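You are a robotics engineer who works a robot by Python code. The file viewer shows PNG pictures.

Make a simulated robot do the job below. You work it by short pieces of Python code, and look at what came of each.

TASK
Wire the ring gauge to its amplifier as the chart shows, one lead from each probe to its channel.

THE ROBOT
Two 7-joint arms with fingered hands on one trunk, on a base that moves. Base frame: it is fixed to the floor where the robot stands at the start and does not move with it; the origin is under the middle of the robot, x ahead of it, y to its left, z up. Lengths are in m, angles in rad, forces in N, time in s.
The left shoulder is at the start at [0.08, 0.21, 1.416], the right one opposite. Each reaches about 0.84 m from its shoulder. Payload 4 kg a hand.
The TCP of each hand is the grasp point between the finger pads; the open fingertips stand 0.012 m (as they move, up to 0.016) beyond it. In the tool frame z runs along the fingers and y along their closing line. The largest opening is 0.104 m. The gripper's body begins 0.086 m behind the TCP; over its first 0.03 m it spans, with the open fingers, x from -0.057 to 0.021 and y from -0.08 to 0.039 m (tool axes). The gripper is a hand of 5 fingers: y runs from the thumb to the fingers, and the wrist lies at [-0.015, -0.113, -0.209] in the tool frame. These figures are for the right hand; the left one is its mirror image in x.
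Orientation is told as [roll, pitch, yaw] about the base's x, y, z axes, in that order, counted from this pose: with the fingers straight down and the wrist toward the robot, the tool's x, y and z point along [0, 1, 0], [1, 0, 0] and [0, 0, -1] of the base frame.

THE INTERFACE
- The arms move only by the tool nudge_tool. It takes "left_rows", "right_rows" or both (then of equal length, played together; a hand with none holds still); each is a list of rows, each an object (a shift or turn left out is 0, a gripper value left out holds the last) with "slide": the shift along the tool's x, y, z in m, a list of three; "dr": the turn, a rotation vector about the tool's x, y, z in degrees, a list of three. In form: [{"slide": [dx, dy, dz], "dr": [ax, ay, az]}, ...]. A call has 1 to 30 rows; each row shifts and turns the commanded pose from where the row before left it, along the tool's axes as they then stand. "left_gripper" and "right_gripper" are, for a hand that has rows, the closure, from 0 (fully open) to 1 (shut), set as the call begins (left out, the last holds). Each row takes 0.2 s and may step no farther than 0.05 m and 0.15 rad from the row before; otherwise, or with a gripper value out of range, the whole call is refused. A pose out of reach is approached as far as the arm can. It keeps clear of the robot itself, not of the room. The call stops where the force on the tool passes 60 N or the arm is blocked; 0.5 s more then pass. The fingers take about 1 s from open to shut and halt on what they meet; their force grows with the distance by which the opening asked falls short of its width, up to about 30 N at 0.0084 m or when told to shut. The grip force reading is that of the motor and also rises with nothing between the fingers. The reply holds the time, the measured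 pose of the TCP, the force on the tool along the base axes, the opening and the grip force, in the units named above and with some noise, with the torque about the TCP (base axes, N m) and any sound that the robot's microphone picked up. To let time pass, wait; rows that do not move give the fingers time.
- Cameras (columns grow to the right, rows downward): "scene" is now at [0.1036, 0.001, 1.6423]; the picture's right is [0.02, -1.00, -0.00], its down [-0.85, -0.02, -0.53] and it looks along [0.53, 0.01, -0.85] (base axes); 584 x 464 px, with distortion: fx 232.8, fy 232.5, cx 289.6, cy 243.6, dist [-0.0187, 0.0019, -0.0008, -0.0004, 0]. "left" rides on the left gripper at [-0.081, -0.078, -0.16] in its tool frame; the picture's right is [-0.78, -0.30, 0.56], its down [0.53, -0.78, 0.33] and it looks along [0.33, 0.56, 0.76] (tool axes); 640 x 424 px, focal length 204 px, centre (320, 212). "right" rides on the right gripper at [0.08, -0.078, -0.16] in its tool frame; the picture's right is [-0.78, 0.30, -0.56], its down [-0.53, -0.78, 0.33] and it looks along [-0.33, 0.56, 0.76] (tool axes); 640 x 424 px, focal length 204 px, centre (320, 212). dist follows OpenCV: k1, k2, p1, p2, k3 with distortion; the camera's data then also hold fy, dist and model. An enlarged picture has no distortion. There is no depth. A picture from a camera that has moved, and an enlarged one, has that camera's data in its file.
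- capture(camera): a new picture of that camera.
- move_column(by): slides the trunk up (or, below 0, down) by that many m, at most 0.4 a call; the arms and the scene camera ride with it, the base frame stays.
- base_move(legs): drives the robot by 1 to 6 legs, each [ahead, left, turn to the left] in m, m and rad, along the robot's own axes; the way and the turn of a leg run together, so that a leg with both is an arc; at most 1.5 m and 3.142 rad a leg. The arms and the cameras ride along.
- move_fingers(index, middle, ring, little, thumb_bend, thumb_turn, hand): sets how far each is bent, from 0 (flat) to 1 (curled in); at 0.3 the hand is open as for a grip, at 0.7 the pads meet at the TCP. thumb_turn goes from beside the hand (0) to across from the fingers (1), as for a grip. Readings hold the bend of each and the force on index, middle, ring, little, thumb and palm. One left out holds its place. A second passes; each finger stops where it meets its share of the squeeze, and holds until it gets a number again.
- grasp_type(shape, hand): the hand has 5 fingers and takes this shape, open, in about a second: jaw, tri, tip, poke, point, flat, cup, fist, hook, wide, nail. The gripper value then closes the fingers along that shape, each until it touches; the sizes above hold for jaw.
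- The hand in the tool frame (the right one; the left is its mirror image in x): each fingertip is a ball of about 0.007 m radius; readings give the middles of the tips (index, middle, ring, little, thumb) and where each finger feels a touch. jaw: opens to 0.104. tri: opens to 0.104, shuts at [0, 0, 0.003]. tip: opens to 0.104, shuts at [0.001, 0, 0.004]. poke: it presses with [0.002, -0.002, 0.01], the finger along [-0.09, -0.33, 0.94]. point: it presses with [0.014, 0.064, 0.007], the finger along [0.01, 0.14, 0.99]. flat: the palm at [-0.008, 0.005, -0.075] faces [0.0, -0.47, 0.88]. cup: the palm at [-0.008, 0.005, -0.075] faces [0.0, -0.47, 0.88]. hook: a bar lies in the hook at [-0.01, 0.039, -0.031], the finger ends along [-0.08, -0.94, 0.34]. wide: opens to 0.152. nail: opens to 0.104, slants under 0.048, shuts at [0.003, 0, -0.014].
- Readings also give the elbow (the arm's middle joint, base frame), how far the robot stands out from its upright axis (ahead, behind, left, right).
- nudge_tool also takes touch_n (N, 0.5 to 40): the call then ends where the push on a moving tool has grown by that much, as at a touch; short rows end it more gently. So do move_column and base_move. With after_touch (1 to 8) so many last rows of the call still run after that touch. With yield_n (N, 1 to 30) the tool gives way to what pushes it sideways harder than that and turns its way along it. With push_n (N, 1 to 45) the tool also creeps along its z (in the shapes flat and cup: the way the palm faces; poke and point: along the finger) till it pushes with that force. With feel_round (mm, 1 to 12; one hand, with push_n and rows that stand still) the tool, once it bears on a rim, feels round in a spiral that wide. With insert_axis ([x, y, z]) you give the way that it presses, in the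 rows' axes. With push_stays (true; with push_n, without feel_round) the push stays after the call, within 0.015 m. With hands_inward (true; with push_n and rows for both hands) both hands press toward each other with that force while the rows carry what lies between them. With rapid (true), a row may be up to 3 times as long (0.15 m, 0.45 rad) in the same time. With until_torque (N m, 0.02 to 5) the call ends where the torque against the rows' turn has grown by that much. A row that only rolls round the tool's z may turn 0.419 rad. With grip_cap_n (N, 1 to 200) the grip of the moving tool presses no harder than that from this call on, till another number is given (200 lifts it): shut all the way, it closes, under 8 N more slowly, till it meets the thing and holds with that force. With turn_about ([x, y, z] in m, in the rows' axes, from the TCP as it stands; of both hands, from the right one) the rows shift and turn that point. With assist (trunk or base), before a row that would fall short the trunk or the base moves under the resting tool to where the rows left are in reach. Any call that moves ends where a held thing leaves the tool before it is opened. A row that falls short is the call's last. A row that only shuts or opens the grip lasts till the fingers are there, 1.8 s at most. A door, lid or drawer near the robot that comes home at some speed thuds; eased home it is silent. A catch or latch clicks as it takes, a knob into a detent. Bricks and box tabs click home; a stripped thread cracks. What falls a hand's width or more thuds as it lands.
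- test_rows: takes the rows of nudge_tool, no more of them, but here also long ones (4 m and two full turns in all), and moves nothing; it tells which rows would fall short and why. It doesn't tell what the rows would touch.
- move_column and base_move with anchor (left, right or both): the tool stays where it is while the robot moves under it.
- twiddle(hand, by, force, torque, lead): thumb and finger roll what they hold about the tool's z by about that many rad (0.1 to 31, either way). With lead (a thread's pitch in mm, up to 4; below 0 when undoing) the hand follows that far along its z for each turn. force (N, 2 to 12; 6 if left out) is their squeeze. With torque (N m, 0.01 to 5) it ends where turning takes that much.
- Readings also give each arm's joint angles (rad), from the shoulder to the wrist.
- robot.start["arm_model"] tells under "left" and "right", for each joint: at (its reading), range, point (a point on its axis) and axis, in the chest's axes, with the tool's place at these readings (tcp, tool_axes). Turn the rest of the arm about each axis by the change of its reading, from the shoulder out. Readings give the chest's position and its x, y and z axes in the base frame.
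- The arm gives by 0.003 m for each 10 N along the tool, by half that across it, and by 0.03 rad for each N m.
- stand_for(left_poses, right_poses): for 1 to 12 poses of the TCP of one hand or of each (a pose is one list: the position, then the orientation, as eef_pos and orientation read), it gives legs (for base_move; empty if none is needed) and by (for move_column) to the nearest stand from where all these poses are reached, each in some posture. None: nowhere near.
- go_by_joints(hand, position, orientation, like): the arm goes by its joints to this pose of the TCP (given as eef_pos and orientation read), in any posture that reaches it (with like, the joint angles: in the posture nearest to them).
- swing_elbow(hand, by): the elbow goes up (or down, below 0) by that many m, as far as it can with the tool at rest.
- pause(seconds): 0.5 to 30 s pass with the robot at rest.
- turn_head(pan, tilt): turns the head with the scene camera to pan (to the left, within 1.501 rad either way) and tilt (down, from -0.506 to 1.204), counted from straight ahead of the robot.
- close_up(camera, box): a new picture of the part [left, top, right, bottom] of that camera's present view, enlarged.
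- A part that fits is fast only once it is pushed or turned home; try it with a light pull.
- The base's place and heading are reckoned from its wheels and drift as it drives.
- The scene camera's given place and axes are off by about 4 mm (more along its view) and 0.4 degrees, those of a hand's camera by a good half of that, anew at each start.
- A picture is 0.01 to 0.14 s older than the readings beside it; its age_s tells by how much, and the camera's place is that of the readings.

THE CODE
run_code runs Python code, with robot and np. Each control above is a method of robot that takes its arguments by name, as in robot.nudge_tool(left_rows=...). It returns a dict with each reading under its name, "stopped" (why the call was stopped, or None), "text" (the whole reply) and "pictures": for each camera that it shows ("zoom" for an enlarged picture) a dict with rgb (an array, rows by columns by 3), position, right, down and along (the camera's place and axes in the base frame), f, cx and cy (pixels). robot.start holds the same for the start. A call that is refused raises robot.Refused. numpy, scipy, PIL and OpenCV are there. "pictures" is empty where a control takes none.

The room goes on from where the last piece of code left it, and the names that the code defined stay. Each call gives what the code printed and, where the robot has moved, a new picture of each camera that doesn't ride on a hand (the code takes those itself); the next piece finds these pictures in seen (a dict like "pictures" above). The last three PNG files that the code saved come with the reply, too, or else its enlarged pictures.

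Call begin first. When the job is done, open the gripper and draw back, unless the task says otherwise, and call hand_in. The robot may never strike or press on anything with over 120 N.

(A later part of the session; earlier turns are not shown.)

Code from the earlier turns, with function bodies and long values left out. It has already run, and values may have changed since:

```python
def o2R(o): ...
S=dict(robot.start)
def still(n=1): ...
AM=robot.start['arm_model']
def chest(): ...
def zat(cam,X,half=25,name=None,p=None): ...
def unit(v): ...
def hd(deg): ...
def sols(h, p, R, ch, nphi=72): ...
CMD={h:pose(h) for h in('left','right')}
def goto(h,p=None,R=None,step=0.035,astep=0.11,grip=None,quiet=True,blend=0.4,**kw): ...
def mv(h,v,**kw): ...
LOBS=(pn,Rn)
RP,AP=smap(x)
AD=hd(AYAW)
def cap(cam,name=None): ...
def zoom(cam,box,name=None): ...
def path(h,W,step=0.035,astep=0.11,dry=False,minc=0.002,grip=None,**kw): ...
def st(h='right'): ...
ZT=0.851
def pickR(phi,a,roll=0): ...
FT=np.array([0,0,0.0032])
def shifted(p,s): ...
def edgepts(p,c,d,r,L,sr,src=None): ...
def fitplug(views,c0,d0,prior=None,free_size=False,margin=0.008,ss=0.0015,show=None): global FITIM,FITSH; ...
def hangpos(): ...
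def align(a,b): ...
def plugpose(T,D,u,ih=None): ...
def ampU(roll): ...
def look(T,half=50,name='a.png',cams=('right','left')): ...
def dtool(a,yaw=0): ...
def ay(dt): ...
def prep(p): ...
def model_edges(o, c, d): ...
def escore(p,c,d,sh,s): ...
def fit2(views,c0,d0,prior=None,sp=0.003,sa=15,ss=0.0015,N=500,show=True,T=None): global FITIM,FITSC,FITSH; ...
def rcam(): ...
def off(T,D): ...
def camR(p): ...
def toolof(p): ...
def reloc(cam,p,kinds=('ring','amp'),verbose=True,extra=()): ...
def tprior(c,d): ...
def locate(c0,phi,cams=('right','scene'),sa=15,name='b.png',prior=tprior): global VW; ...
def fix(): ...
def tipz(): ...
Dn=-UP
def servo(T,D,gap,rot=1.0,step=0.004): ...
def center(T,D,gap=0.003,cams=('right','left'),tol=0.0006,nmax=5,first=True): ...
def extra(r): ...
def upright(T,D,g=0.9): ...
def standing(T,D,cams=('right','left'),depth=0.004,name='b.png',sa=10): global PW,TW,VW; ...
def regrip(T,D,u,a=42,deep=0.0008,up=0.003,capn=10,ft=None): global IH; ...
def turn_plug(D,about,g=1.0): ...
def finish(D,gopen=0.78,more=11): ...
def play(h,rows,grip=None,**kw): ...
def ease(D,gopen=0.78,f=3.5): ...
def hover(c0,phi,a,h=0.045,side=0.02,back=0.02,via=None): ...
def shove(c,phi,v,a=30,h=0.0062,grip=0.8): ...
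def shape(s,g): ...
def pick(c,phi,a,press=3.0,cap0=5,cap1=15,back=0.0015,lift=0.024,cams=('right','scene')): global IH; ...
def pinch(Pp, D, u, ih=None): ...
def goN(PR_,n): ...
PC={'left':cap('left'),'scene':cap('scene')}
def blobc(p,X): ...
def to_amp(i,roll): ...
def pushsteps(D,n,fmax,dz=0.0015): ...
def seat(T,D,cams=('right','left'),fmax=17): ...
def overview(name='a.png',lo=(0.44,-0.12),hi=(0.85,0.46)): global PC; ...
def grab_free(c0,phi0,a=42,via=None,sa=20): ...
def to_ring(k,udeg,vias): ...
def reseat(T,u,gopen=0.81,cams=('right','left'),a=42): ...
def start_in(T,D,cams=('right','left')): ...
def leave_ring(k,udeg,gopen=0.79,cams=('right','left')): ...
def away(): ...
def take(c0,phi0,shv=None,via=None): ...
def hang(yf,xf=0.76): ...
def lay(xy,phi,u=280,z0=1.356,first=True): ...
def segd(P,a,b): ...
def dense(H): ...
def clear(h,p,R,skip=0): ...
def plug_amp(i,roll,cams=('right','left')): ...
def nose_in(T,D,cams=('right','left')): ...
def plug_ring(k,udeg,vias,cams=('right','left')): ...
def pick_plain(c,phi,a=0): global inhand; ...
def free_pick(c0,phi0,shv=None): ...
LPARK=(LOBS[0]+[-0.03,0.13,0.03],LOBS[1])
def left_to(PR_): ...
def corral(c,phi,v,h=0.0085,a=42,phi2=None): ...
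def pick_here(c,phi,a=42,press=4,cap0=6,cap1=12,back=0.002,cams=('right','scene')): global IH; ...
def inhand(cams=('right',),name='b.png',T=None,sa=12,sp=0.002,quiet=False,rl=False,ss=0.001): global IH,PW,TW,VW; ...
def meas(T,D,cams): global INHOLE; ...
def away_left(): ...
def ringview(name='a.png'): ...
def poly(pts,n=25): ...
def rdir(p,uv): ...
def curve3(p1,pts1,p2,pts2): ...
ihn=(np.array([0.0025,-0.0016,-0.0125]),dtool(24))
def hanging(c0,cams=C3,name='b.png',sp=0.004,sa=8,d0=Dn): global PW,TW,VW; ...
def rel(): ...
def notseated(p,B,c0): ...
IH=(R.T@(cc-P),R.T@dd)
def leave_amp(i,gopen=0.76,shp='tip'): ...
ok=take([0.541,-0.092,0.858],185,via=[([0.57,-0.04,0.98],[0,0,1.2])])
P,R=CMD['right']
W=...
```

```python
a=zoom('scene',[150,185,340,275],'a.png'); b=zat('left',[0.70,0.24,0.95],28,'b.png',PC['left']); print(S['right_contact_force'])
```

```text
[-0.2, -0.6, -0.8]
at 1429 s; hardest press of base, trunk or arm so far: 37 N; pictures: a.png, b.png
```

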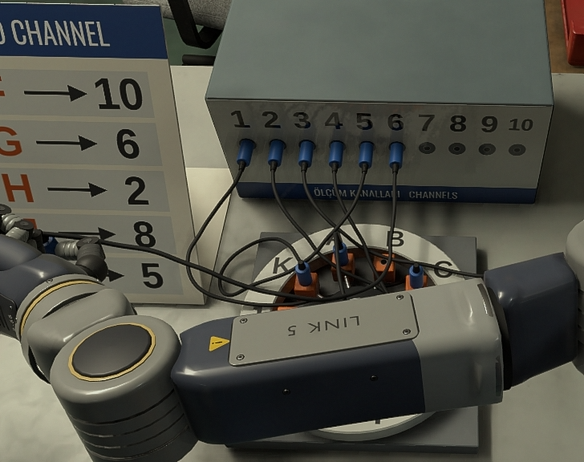

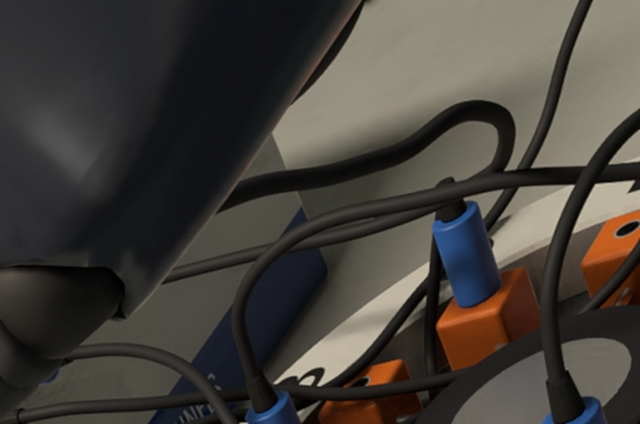

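```python
LFAR=(LPARK[0]+[-0.03,0.12,0.04],LPARK[1]); left_to(LFAR)
W=[plugpose([0.635,0.555,1.08],Dn,hd(185)),plugpose([0.62,0.595,0.99],Dn,hd(185)),plugpose([0.605,0.595,0.915],Dn,hd(185))]
for p,R in W: print(np.linalg.norm(p+R@(IH[0]-IH[1]*0.023)-(AP[6]-0.036*AD)).round(3))
if path('right',W,dry=True):
    path('right',W[:2],step=0.008,touch_n=3); print(S['right_contact_force']); a=zoom('scene',[120,185,340,285],'a.png')
    path('right',W[2:],step=0.008,touch_n=3); print(S['right_contact_force']); a=zoom('scene',[120,185,340,285],'b.png'); PC['left']=cap('left'); b=zat('left',[0.68,0.33,0.94],50,'c.png',PC['left']); st()
```

```text
0.391
0.4
0.397
every row is in reach {'table': 0.045, 'chart': 0.053, 'wall': 0.702, 'ring': 0.112, 'cab': 0.63, 'chart2': 0.078, 'chart3': 0.107, 'amp': 0.211, 'plugs': 0.164}
[0.1, 0.1, -0.9]
[-1.0, 0.5, -0.2]
right p=[0.6191 0.5966 0.9362] o=[-1.14 -0.06  1.65] F=[-1.0, 0.5, -0.2] M=[-0.02, 0.01, 0.01] gap=0.0071 gf=6.3 ff=[6.5, 0.0, 0.0, 0.0, 6.4, 0.0] t=1442.1 
   q [-0.906, 1.023, -1.382, 0.557, -0.431, -0.667, 0.534] elbow [0.4398, 0.175, 1.1294]
at 1443 s; hardest press of base, trunk or arm so far: 37 N; pictures: scene, a.png, b.png, c.png
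```

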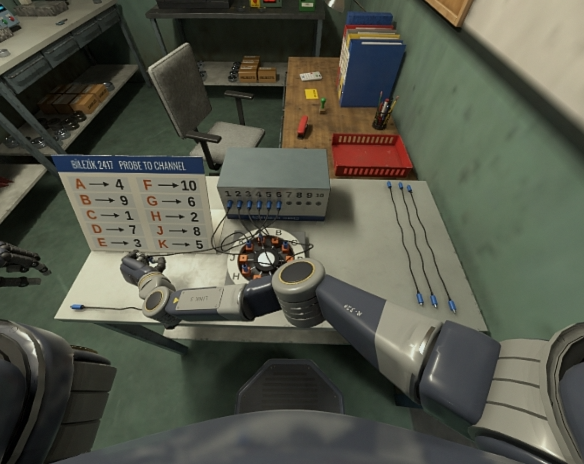

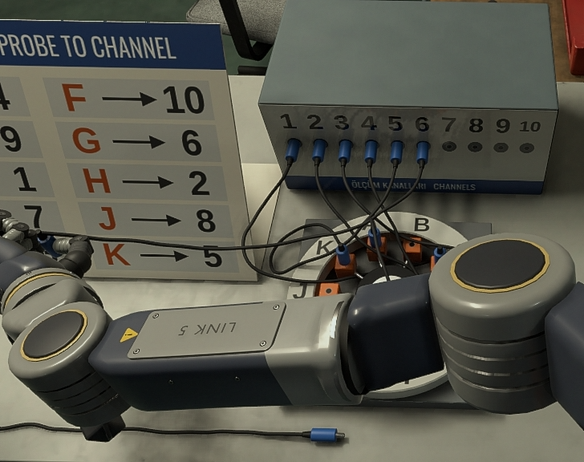

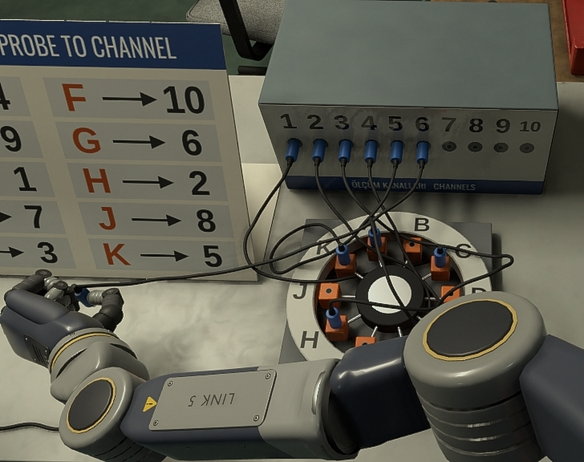

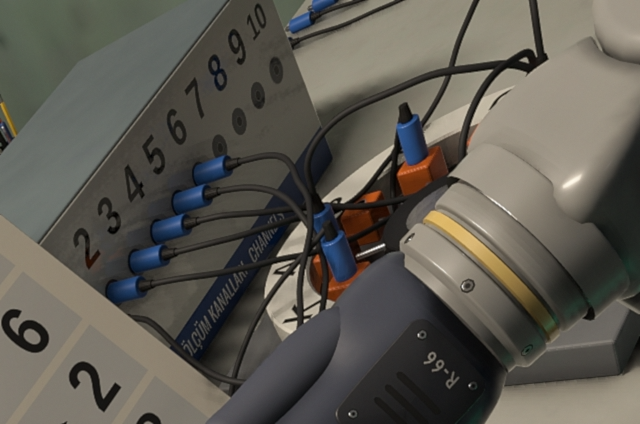

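```python
T=RP['G']
W=[plugpose([0.565,0.53,0.92],Dn,hd(187)),plugpose([0.535,0.43,0.925],Dn,hd(188)),plugpose([0.545,0.34,0.93],Dn,hd(190)),plugpose(T+[-0.004,0,0.025],Dn,hd(190))]
if path('right',W,dry=True):
    path('right',W,step=0.012); fix(); left_to(LOBS); PC['scene']=cap('scene')
    b=zat('left',[0.62,0.33,0.93],100,'a.png',PC['left']); c_=zat('right',T+[0.02,0,0.02],80,'c.png',rcam())
    inhand(('right','left'),T=T,rl=True,sa=8); rel(); off(T,Dn); st()
```

```text
every row is in reach {'table': 0.046, 'chart': 0.057, 'wall': 0.488, 'ring': 0.04, 'cab': 0.51, 'chart2': 0.097, 'chart3': 0.163, 'amp': 0.24, 'plugs': 0.032}
in tool [  2.5  -2.2 -11.9] a,yaw [25.3 -2.8] [(36.6, 0.0), (36.2, 0.8), (35.1, 2.0)] shift [[0.1, -0.0]]
deep -2.1 along 1.1 side -0.1 a,yaw [25.3 -2.8]
tip-socket mm: along -24.5 lateral [-3.  -0.2  0. ] tilt [0.2 0.9 0. ]
right p=[0.578  0.3015 0.9404] o=[-1.135 -0.063  1.747] F=[0.1, 0.7, -0.2] M=[0.0, -0.02, 0.0] gap=0.0066 gf=6.6 ff=[6.4, 0.0, 0.1, 0.0, 6.3, 0.1] t=1450.9 
   q [0.469, 0.895, -2.215, 1.829, -0.723, -0.803, 0.45] elbow [0.4733, -0.1339, 1.1104]
at 1451 s; hardest press of base, trunk or arm so far: 37 N; pictures: scene, a.png, c.png, b.png
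```

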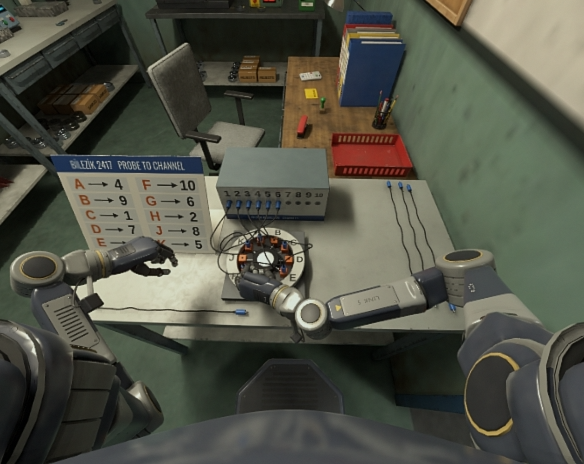

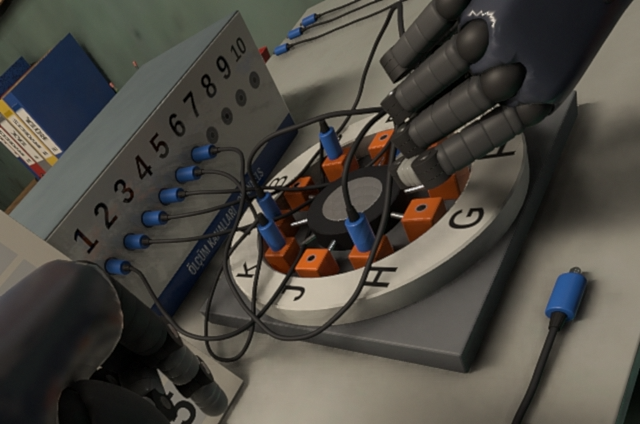

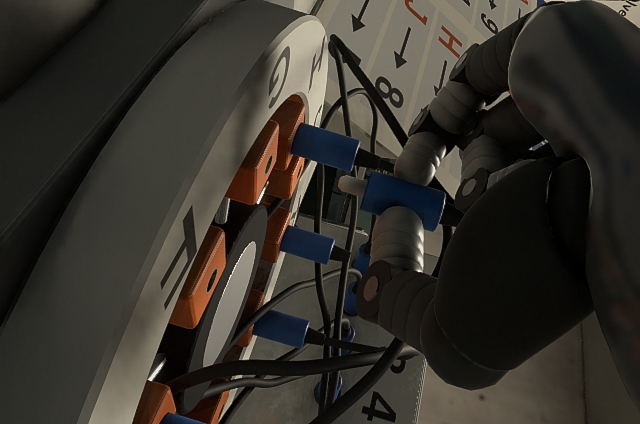

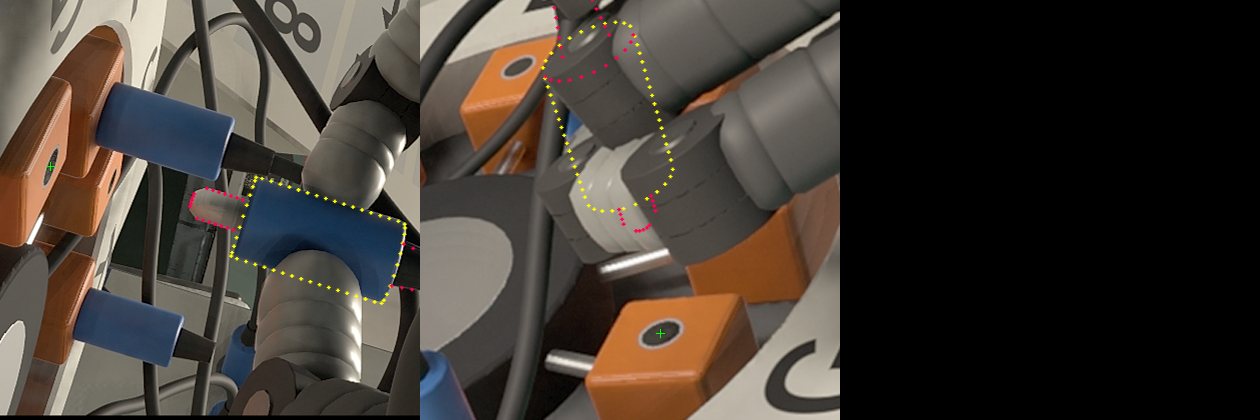

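```python
def lpose(cam,o):
    R=o2R(o); return np.array(cam)-R@np.array([-0.081,-0.078,-0.16]),R
LG=lpose([0.545,0.555,1.135],[-0.08,-0.28,-1.2]); print(LG[0],{k:round(v,3) for k,v in clear('left',*LG).items() if v<0.05})
left_to(LG); CMD['right']=TW
path('right',[plugpose(T+[-0.002,0,0.015],Dn,hd(208))],step=0.008,astep=0.04); play('right',still(1))
inhand(('right','left'),T=T,rl=True,sa=8); rel(); off(T,Dn); st()
```

```text
[0.6521 0.467  0.9971] {'chart': 0.038, 'chart2': 0.022, 'chart3': 0.039}
in tool [  2.7  -2.4 -12.5] a,yaw [24.7 -3.7] [(65.3, 0.0), (65.3, 0.0), (65.3, 0.0)] shift [[-0.8, -0.1]]
deep -1.2 along 0.8 side 0.5 a,yaw [24.7 -3.7]
tip-socket mm: along -14.4 lateral [-1.2 -0.4  0. ] tilt [ 0.1 -1.   0. ]
right p=[0.5786 0.3056 0.9301] o=[-1.133 -0.048  2.055] F=[-0.1, -0.3, 0.2] M=[-0.03, 0.01, -0.01] gap=0.0066 gf=6.8 ff=[6.0, 0.1, 0.0, 0.0, 6.1, 0.0] t=1455.4 
   q [0.592, 0.983, -2.217, 1.754, -0.979, -0.325, 0.646] elbow [0.4696, -0.1662, 1.1338]
at 1455 s; hardest press of base, trunk or arm so far: 37 N; pictures: scene, b.png
```

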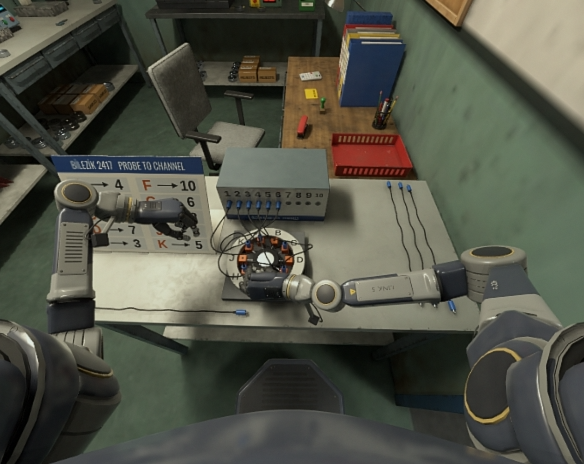

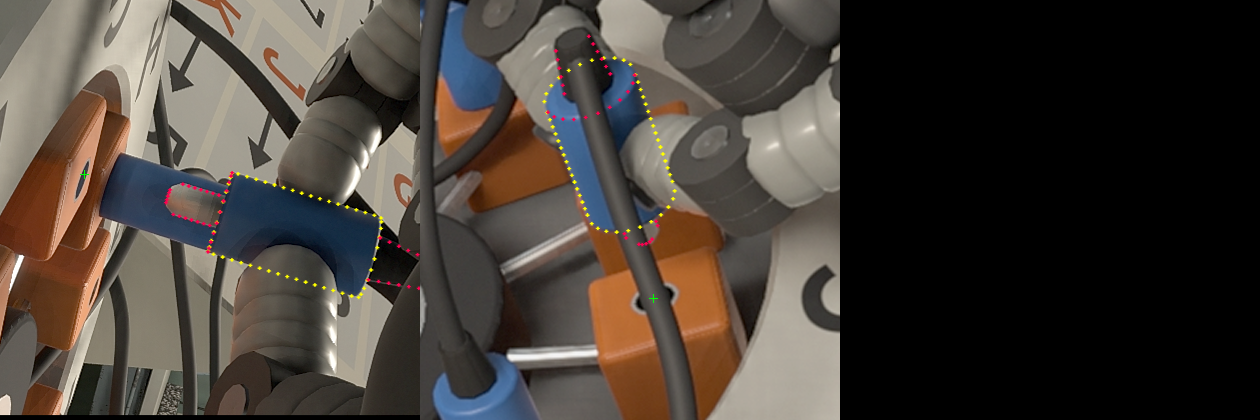

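```python
CL=('right','left')
servo(T,Dn,0.005,step=0.005); ok=center(T,Dn,cams=CL); print(ok)
if ok:
    e=off(T,Dn); r=mv('right',Dn*(0.003-e@Dn),step=0.001,touch_n=3.5,blend=0,grip=1.0,grip_cap_n=18); print(S['right_contact_force'],S['right_finger forces'])
    print(meas(T,Dn,CL)); zr=zat('right',T+[0,0,0.012],26,'a.png',rcam())
```

```text
tip-socket mm: along -5.0 lateral [-0.7  1.9  0. ] tilt [-0.2 -0.4  0. ]
tip-socket mm: along -3.0 lateral [ 0.7 -0.8  0. ] tilt [-0.2 -0.   0. ]
tip-socket mm: along -4.2 lateral [ 0.2 -0.1  0. ] tilt [-0.1 -0.1  0. ]
True
tip-socket mm: along -4.2 lateral [ 0.2 -0.1  0. ] tilt [-0.1 -0.1  0. ]
[-0.4, 0.7, 3.6] [15.3, 0.1, 0.0, 0.0, 14.2, 0.1]
tip-socket mm: along 2.5 lateral [ 0.6 -0.7  0. ] tilt [ 0.9 -0.5  0. ]
(np.float64(0.002537910482360406), np.float64(1.0106832334390015), np.float64(-0.0024916293967882854), np.float64(2.4006001413201716e-05))
at 1461 s; hardest press of base, trunk or arm so far: 37 N; pictures: scene, b.png, a.png
```

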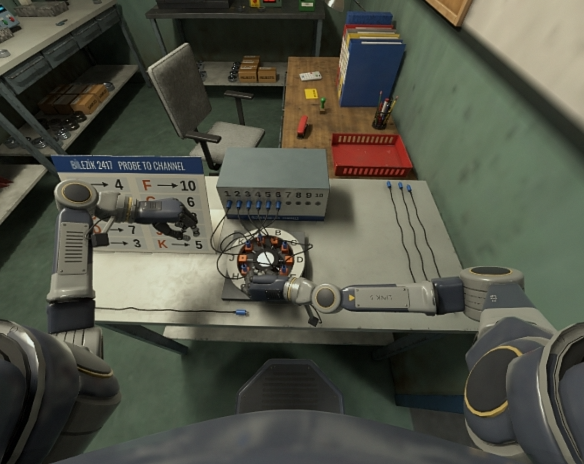

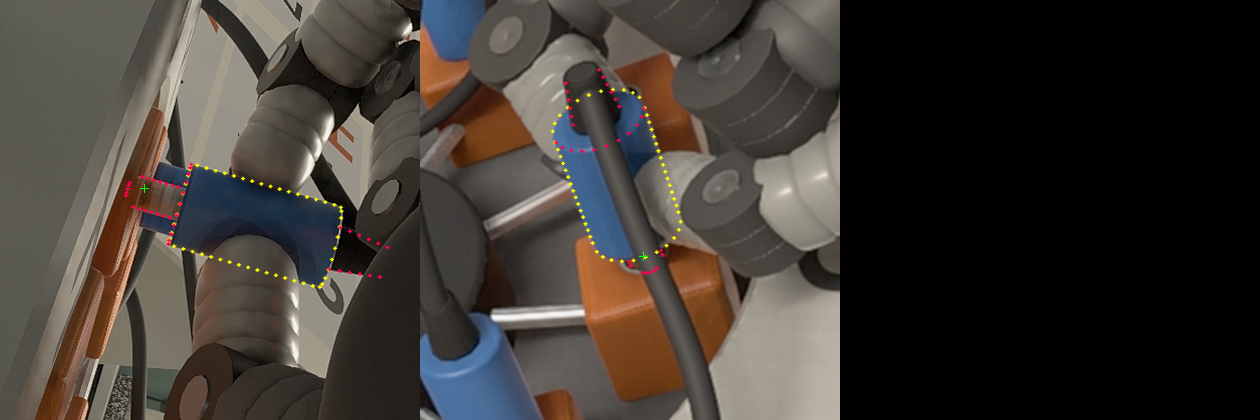

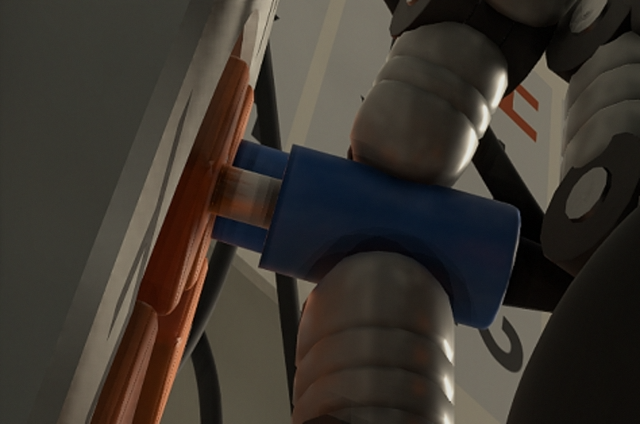

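```python
ok=seat(T,Dn,CL); print(ok); zr=zat('right',T+[0,0,0.012],26,'a.png',rcam()); st(); print({k:round(v,3) for k,v in clear('right',*TW).items() if v<0.04})
```

```text
tip-socket mm: along 2.5 lateral [ 0.6 -0.6  0. ] tilt [ 0.9 -0.4  0. ]
   deep -2.6 along -0.0
  push [(3.8, 1.3, 17.2), (6.5, 1.3, 17.1), (7.6, 1.3, 17.6)]
tip-socket mm: along 5.3 lateral [ 0.2 -0.5  0. ] tilt [ 1.3 -0.5  0. ]
   deep -1.4 along -0.4
  push [(10.2, 0.9, 17.9), (7.2, 1.8, 17.4), (8.4, 1.3, 17.9), {'heard': 'snap'}]
  push [(9.7, 1.3, 17.5), (10.7, 2.5, 18.2)]
tip-socket mm: along 10.3 lateral [ 0.8 -1.   0. ] tilt [-0.1  0.9  0. ]
   deep -0.9 along -1.3
home
True
right p=[0.5787 0.305  0.9051] o=[-1.141 -0.065  2.057] F=[2.4, 0.5, 10.7] M=[-0.05, 0.12, -0.01] gap=0.0061 gf=18.0 ff=[18.2, 0.0, 0.0, 0.1, 17.2, 0.1] t=1466.2 
   q [0.703, 0.82, -2.189, 1.66, -1.241, -0.192, 0.745] elbow [0.4294, -0.1731, 1.0937]
{'table': 0.015, 'ring': 0.003, 'plugs': 0.02}
at 1466 s; hardest press of base, trunk or arm so far: 37 N; pictures: scene, b.png, a.png
```

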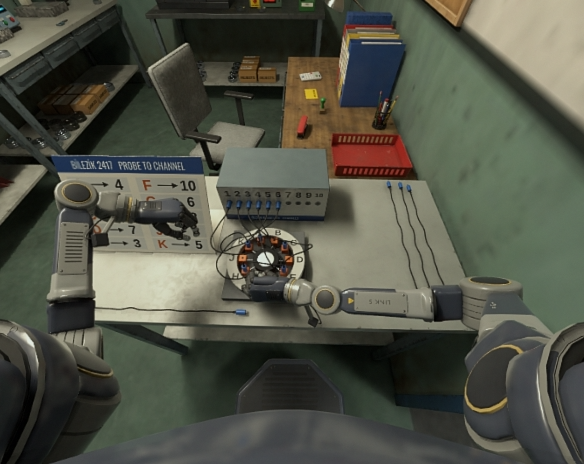

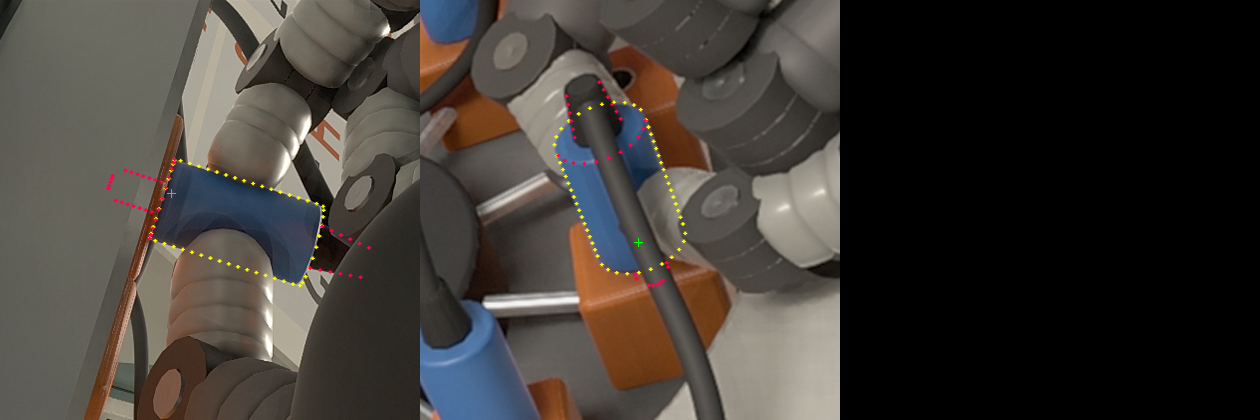

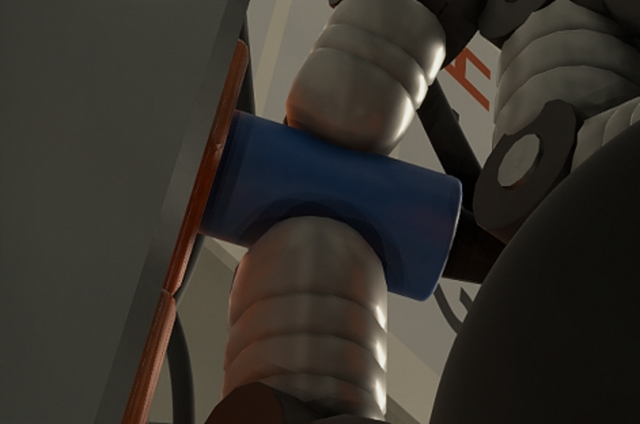

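```python
leave_ring('G',208,gopen=0.76); P,R=CMD['right']
path('right',[(P+[0,-0.02,0.07],R),([0.56,0.04,1.04],[0,0,1.1])],step=0.03); fix(); left_to(LOBS); PC['scene']=cap('scene'); a,b=ringview('b.png'); st()
```

```text
ease [10.7, 9.0, 6.1, 4.9, -0.7] open F [0.0, 0.0, -0.4] {}
[(61.9, 0.0), (61.9, 0.0), (61.8, 0.0)]
tip-socket mm: along 10.3 lateral [-0.3  0.3  0. ] tilt [-0.6  0.6  0. ]
[-0.6, 0.0, -0.2]
right p=[0.5582 0.0389 1.0413] o=[-0.001 -0.002  1.104] F=[0.3, -0.3, 1.0] M=[-0.04, 0.0, 0.03] gap=0.0264 gf=0.2 ff=[0.0, 0.0, 0.1, 0.0, 0.0, 0.1] t=1480.5 
   q [1.292, 1.447, -1.663, 2.11, 1.627, -0.935, -0.351] elbow [0.328, -0.3022, 1.2521]
at 1481 s; hardest press of base, trunk or arm so far: 37 N; pictures: scene, c.png, a.png, b.png
```

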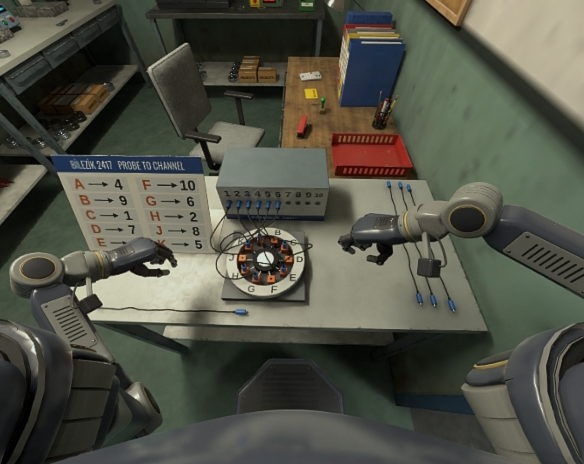

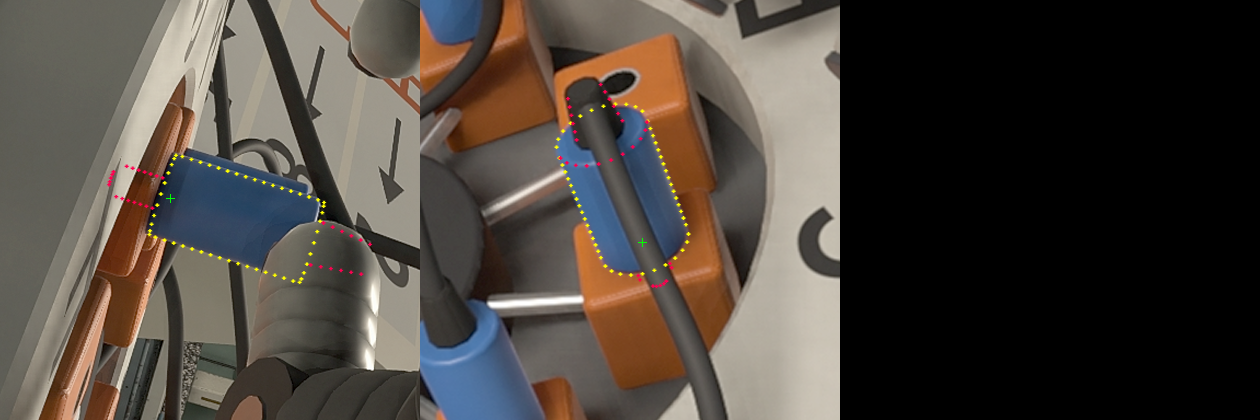

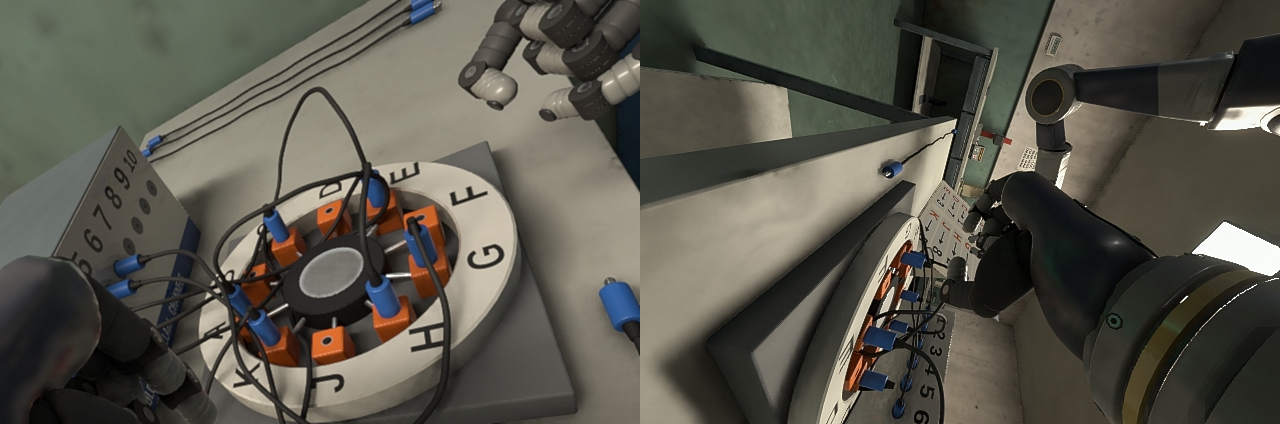

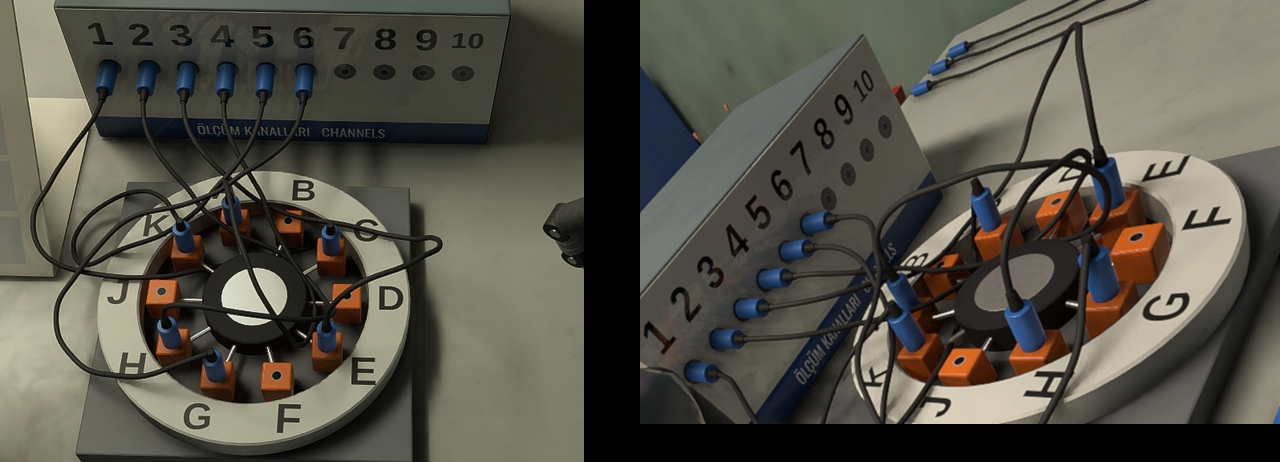

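```python
def sweep(c,v,phih=222,gap=0.0205,h=0.0085,via=None,phi0=180):
    c=np.array(c,float); v=np.array(v,float); Rp=pickR(phih,42); n=unit(v); n=unit(hd(phi0+90)*np.sign(hd(phi0+90)@n))
    g=c-n*gap; g[2]=ZT+h
    path('right',(via or [])+[(g+[0.02,0.025,0.055]-Rp@FT,Rp)],step=0.03,grip=0.97); play('right',still(1)); print('elbow',S['right_elbow'])
    c,phi=locate(c,phi0,name='a.png',sa=12); g=c-n*gap; g[2]=ZT+h
    fix(); goto('right',g+[0,0,0.022]-Rp@FT,Rp,step=0.015,blend=0); play('right',still(1)); fix()
    goto('right',g-Rp@FT,Rp,step=0.004,blend=0,touch_n=3); print(S['right_contact_force'],tipz()[0],'elbow',S['right_elbow'])
    mv('right',v+unit(v)*0.003,step=0.004,blend=0); mv('right',-unit(v)*0.004,blend=0); mv('right',[0,0,0.04],step=0.012)
    return c+v
shape('tip',0.97); fix()
cn=sweep([0.525,-0.178,0.858],[0.008,0.065,0],via=[([0.57,-0.06,0.98],[0,0,1.6])])
print(overview('b.png',lo=(0.44,-0.3))); st()
```

```text
elbow [0.4757, -0.2076, 1.2068]
plug [ 0.5248 -0.1771  0.8577] phi 177.7 dz 0.013 [(62.7, 0.0), (62.6, 0.1), (62.6, 0.0)] [[-1.0, -0.7]]
[0.6, -0.8, 1.1] [8.1, 7.7] elbow [0.4683, -0.2042, 1.1801]
[([0.711, 0.34, 0.858], 190), ([0.713, 0.219, 0.858], 149), ([0.622, 0.342, 0.858], 143), ([0.62, 0.22, 0.858], 184), ([0.594, 0.304, 0.858], 119), ([0.536, -0.113, 0.858], 358), ([0.484, 0.339, 0.858], 355)]
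right p=[ 0.5368 -0.1322  0.9038] o=[0.733 0.    2.305] F=[0.0, 0.0, 0.2] M=[0.0, -0.01, 0.01] gap=0.0 gf=0.0 ff=[0.1, 0.0, 0.0, 0.0, 0.0, 0.0] t=1501.4 
   q [0.688, 1.236, -1.963, 0.892, 1.871, -1.937, -1.796] elbow [0.4746, -0.2052, 1.1986]
at 1501 s; hardest press of base, trunk or arm so far: 37 N; pictures: scene, a.png, b.png
```

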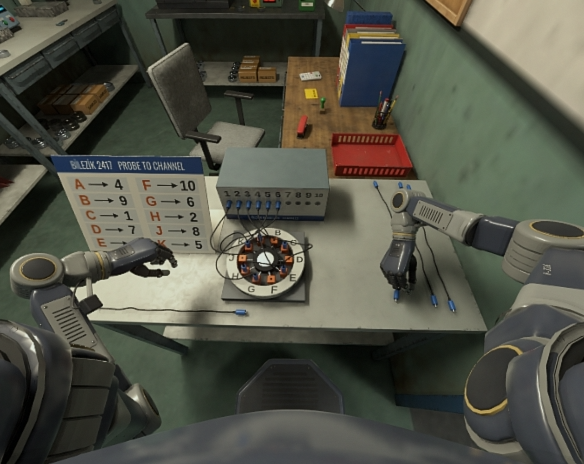

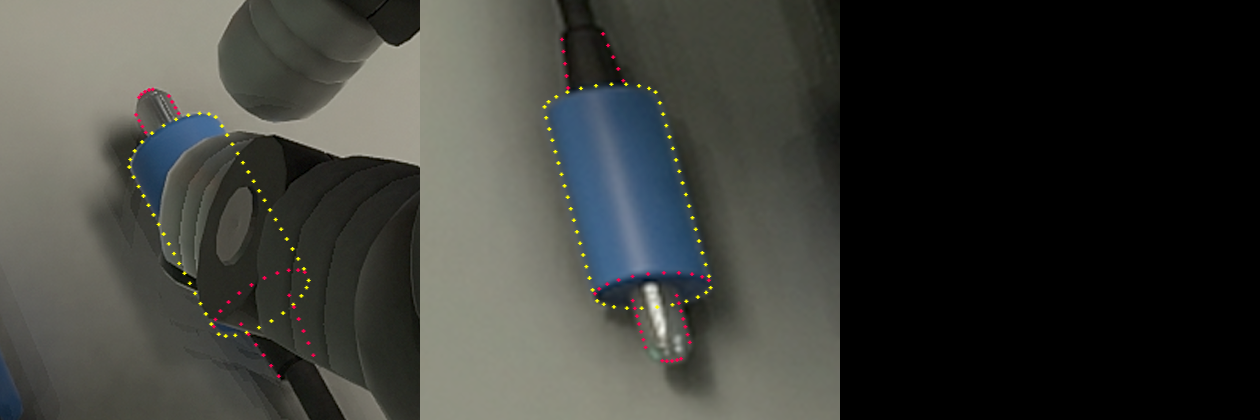

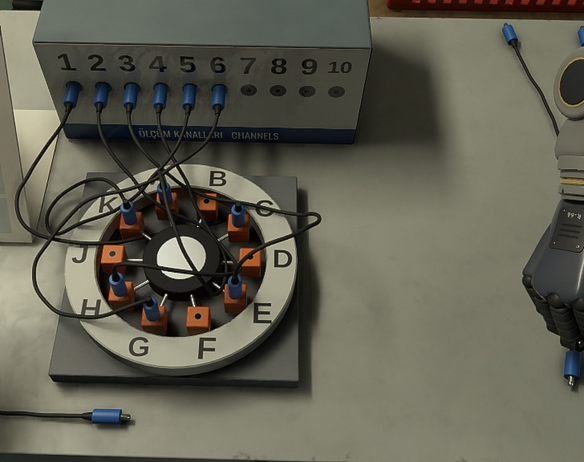

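```python
mv('right',[0.01,0.02,0.02]); ok=take([0.536,-0.113,0.858],172); print(ok); rel(); st()
```

```text
plug [ 0.5362 -0.1125  0.8578] phi 162.5 dz 0.026 [(98.8, 0.0), (98.8, 0.0), (98.8, 0.0)] [[-0.5, -1.4]]
STOPPED: stopped in row 9 (right hand): the force on the tool changed by as much as was asked; the commanded pose now lies on the row's line, as far along as the tool got
down [0.4, 0.1, 4.9] [2.1, 0.0, 0.1, 0.1, 2.4, 0.0] [6.1, 7.0]
shut [-1.1, 0.4, 2.7] [2.9, 0.0, 0.0, 0.1, 2.6, 0.0] 0.0119
held [6.7, 0.1, 0.0, 0.0, 6.6, 0.0] 0.0083
in tool [  3.3  -1.8 -14.4] a,yaw [23.8 -1.5] [(73.2, 0.0), (73.2, 0.0), (73.2, 0.0)] shift [[-0.4, -0.1]]
True
deep 0.4 along 0.1 side -0.5 a,yaw [23.8 -1.5]
right p=[ 0.5338 -0.1138  0.8659] o=[0.451 0.004 1.266] F=[0.1, 0.3, -0.1] M=[-0.01, 0.02, 0.02] gap=0.0083 gf=6.5 ff=[6.7, 0.1, 0.0, 0.0, 6.6, 0.0] t=1516.8 
   q [1.286, 1.164, -1.927, 1.192, 2.059, -1.356, -1.335] elbow [0.3235, -0.2837, 1.1783]
at 1517 s; hardest press of base, trunk or arm so far: 37 N; pictures: scene, a.png, b.png
```

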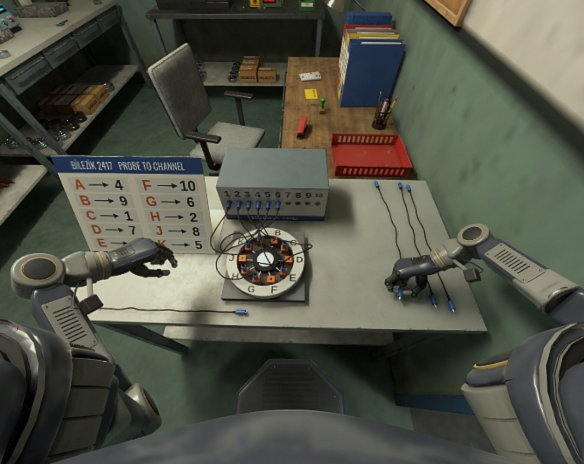

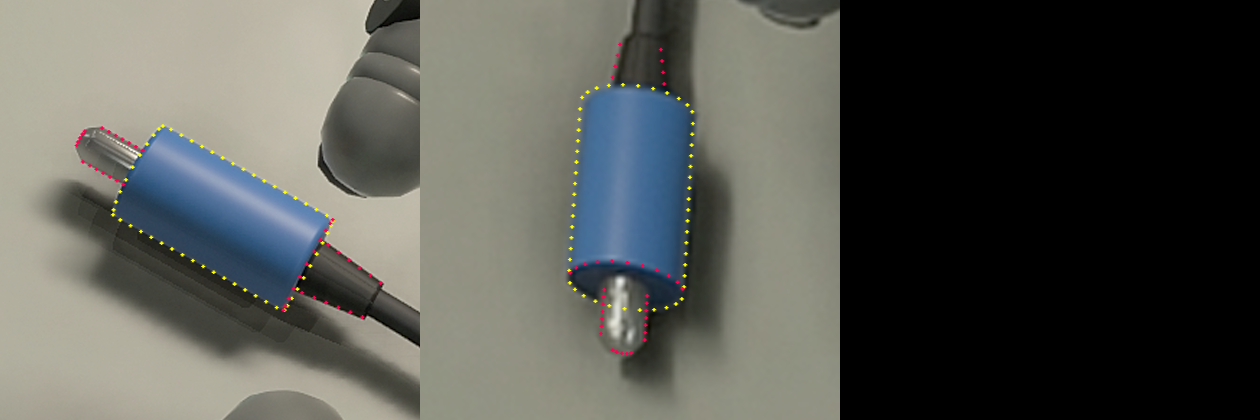

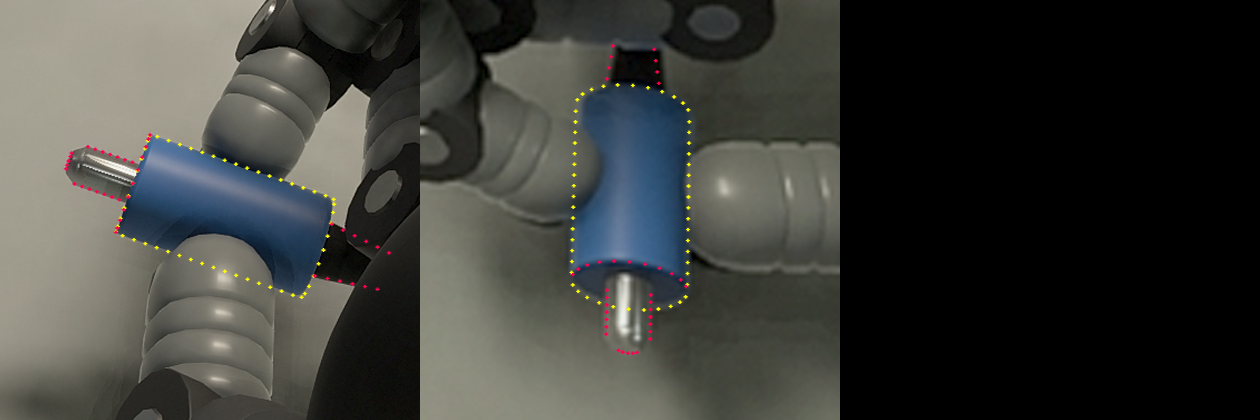

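```python
hang(-0.05,0.75); print(S['right_finger_gap'],S['right_contact_force'])
lay((0.52,0.08),188,first=False); o=overview('a.png'); print(o)
X=[x for x,A in o if x[1]<0.16 and x[1]>-0.05]; print(X)
c,phi=locate(np.array(X[0]),180,cams=('scene',),sa=30,name=None)
def plug_amp(i,roll,cams=('right','left')):
    to_amp(i,roll); T=AP[i]
    print('clear at home',{k:round(v,3) for k,v in clear('right',*plugpose(T+0.009*AD,AD,ampU(roll))).items() if v<0.02})
    servo(T,AD,0.007,step=0.008)
    if not center(T,AD,cams=cams): return False
    r=mv('right',AD*0.010,step=0.001,touch_n=3.5,blend=0,grip=1.0,grip_cap_n=18); print(S['right_contact_force'])
    dep,tilt,deep,along=meas(T,AD,cams)
    if 0.0007<dep<0.0018 and tilt<4: pushsteps(AD,2,6,0.0012)
    return seat(T,AD,cams)
if 150<phi<220 and S['right_finger_gap']>0.005:
    PC['left']=cap('left'); ok=plug_amp(7,50); print(ok); st()
```

```text
0.0082 [0.5, 0.2, -1.0]
[([0.712, 0.34, 0.858], 204), ([0.713, 0.219, 0.858], 138), ([0.622, 0.342, 0.858], 156), ([0.619, 0.22, 0.858], 163), ([0.593, 0.304, 0.858], 142), ([0.505, 0.085, 0.858], 360), ([0.483, 0.339, 0.858], 346)]
[[0.505, 0.085, 0.858]]
plug [0.5047 0.0853 0.8579] phi 183.8 dz -0.004 [(50.8, 0.0), (50.8, 0.0), (50.8, 0.0)] []
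right p=[0.7694 0.2167 0.9376] o=[ 0.392  0.873 -1.636] F=[0.3, -0.2, 0.3] M=[0.04, 0.0, -0.01] gap=0.0081 gf=6.9 ff=[6.4, 0.1, 0.0, 0.1, 6.2, 0.0] t=1552.4 
   q [0.204, 0.845, -1.072, 1.29, 0.602, -1.389, 2.728] elbow [0.4747, -0.0689, 1.0832]
in tool [  2.7  -1.6 -13.2] a,yaw [24.  -2.1] [(60.7, 0.0), (60.6, 0.0), (60.4, 0.0)] shift [[0.3, -0.3]]
tip-socket mm: along -29.2 lateral [-0.  -0.2  1.8] tilt [0.  0.1 0.5]
clear at home {'amp': 0.005, 'plugs': 0.011}
tip-socket mm: along -7.3 lateral [ 0.   0.4 -1.4] tilt [0.  0.8 0.3]
tip-socket mm: along -3.2 lateral [ 0.   1.  -0.2] tilt [0.  1.1 0.4]
tip-socket mm: along -2.3 lateral [ 0.   1.5 -0. ] tilt [0.  1.1 0.4]
tip-socket mm: along -2.5 lateral [-0. -1. -1.] tilt [0.  0.6 0.1]
tip-socket mm: along -2.7 lateral [0.  0.7 0.9] tilt [0.  1.2 0.5]
tip-socket mm: along -3.0 lateral [ 0.   0.5 -0.2] tilt [0.  0.5 0.3]
STOPPED: stopped in row 9 (right hand): the force on the tool changed by as much as was asked; the commanded pose now lies on the row's line, as far along as the tool got
[-2.7, -0.5, -2.3]
tip-socket mm: along 2.2 lateral [0.  0.5 0. ] tilt [0.1 6.3 6.6]
tip-socket mm: along 2.2 lateral [ 0.   0.5 -0.2] tilt [0.1 6.1 6.5]
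   deep -2.2 along -1.2
  turn [0.4, 0.7, 1.6] {}
  push [(2.2, 2.2, 14.6), (5.9, 1.9, 15.0), (5.4, 2.2, 15.3)]
tip-socket mm: along 3.0 lateral [ 0.   1.3 -0.2] tilt [-0.1 -4.7 -3.9]
   deep -1.8 along -1.6
  turn [-4.2, 1.3, 0.1] {}
  push [(9.3, 1.3, 15.9), (11.1, 1.8, 16.6), (5.7, 4.2, 15.3)]
tip-socket mm: along 6.7 lateral [-0.  -0.1 -0.3] tilt [-0.1 -3.5 -3.4]
   deep -1.4 along -3.1
  turn [-5.8, 1.6, 2.1] {}
  push [(6.7, 1.9, 15.1), (8.3, 2.5, 15.5), {'heard': 'snap'}]
  push [(9.5, 2.9, 15.9), (9.1, 3.3, 16.8)]
tip-socket mm: along 9.2 lateral [0.  0.7 0.1] tilt [ 0.   0.6 -0.4]
   deep -1.2 along -3.7
home
True
right p=[0.81   0.2163 0.9355] o=[ 0.402  0.873 -1.59 ] F=[-9.1, 2.3, 2.6] M=[-0.03, -0.11, -0.05] gap=0.0074 gf=17.8 ff=[16.8, 0.0, 0.0, 0.0, 18.7, 0.0] t=1573.0 
   q [0.124, 0.918, -0.988, 1.075, 0.653, -1.307, 2.581] elbow [0.495, -0.0562, 1.0983]
at 1573 s; hardest press of base, trunk or arm so far: 37 N; pictures: scene, a.png, b.png
```

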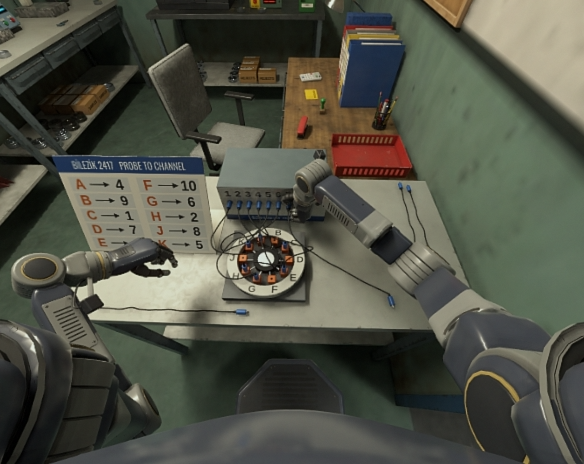

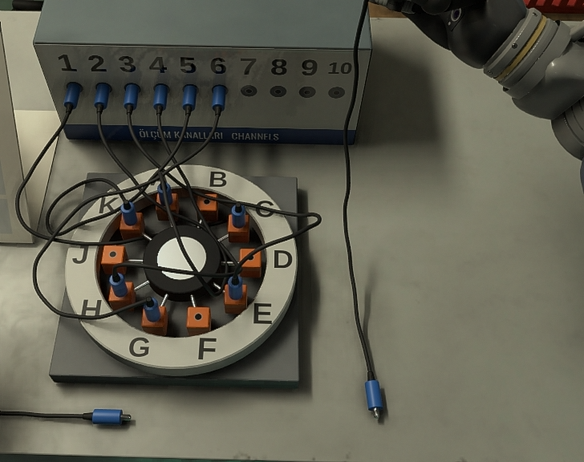

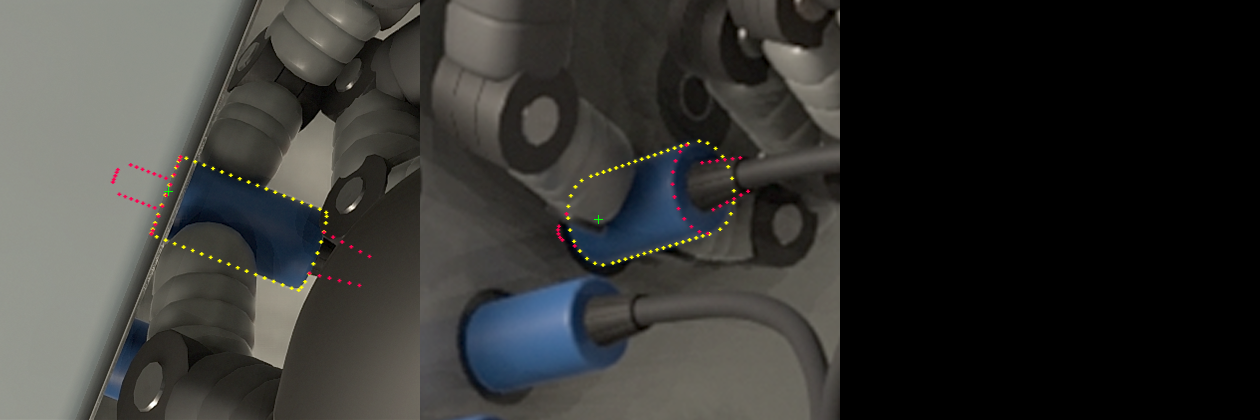

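```python
pushsteps(AD,2,12,0.001); leave_amp(7,shp='nail'); o=overview('a.png',lo=(0.44,-0.3)); print(o)
```

```text
push [(12.4, 3.2, 16.5)]
ease [12.4, 10.4, 5.5, 4.3, -0.3] open F [0.3, 0.9, -0.9] {}
[(77.3, 0.0), (77.3, 0.0), (77.3, 0.0)]
tip-socket mm: along 9.0 lateral [-0.  -0.1  0.3] tilt [0.  0.2 0.1]
[([0.712, 0.34, 0.858], 185), ([0.713, 0.219, 0.858], 148), ([0.622, 0.342, 0.858], 146), ([0.619, 0.22, 0.858], 169), ([0.593, 0.304, 0.858], 132), ([0.517, -0.093, 0.858], 376), ([0.484, 0.339, 0.858], 353)]
at 1586 s; hardest press of base, trunk or arm so far: 37 N; pictures: scene, c.png, b.png, a.png
```

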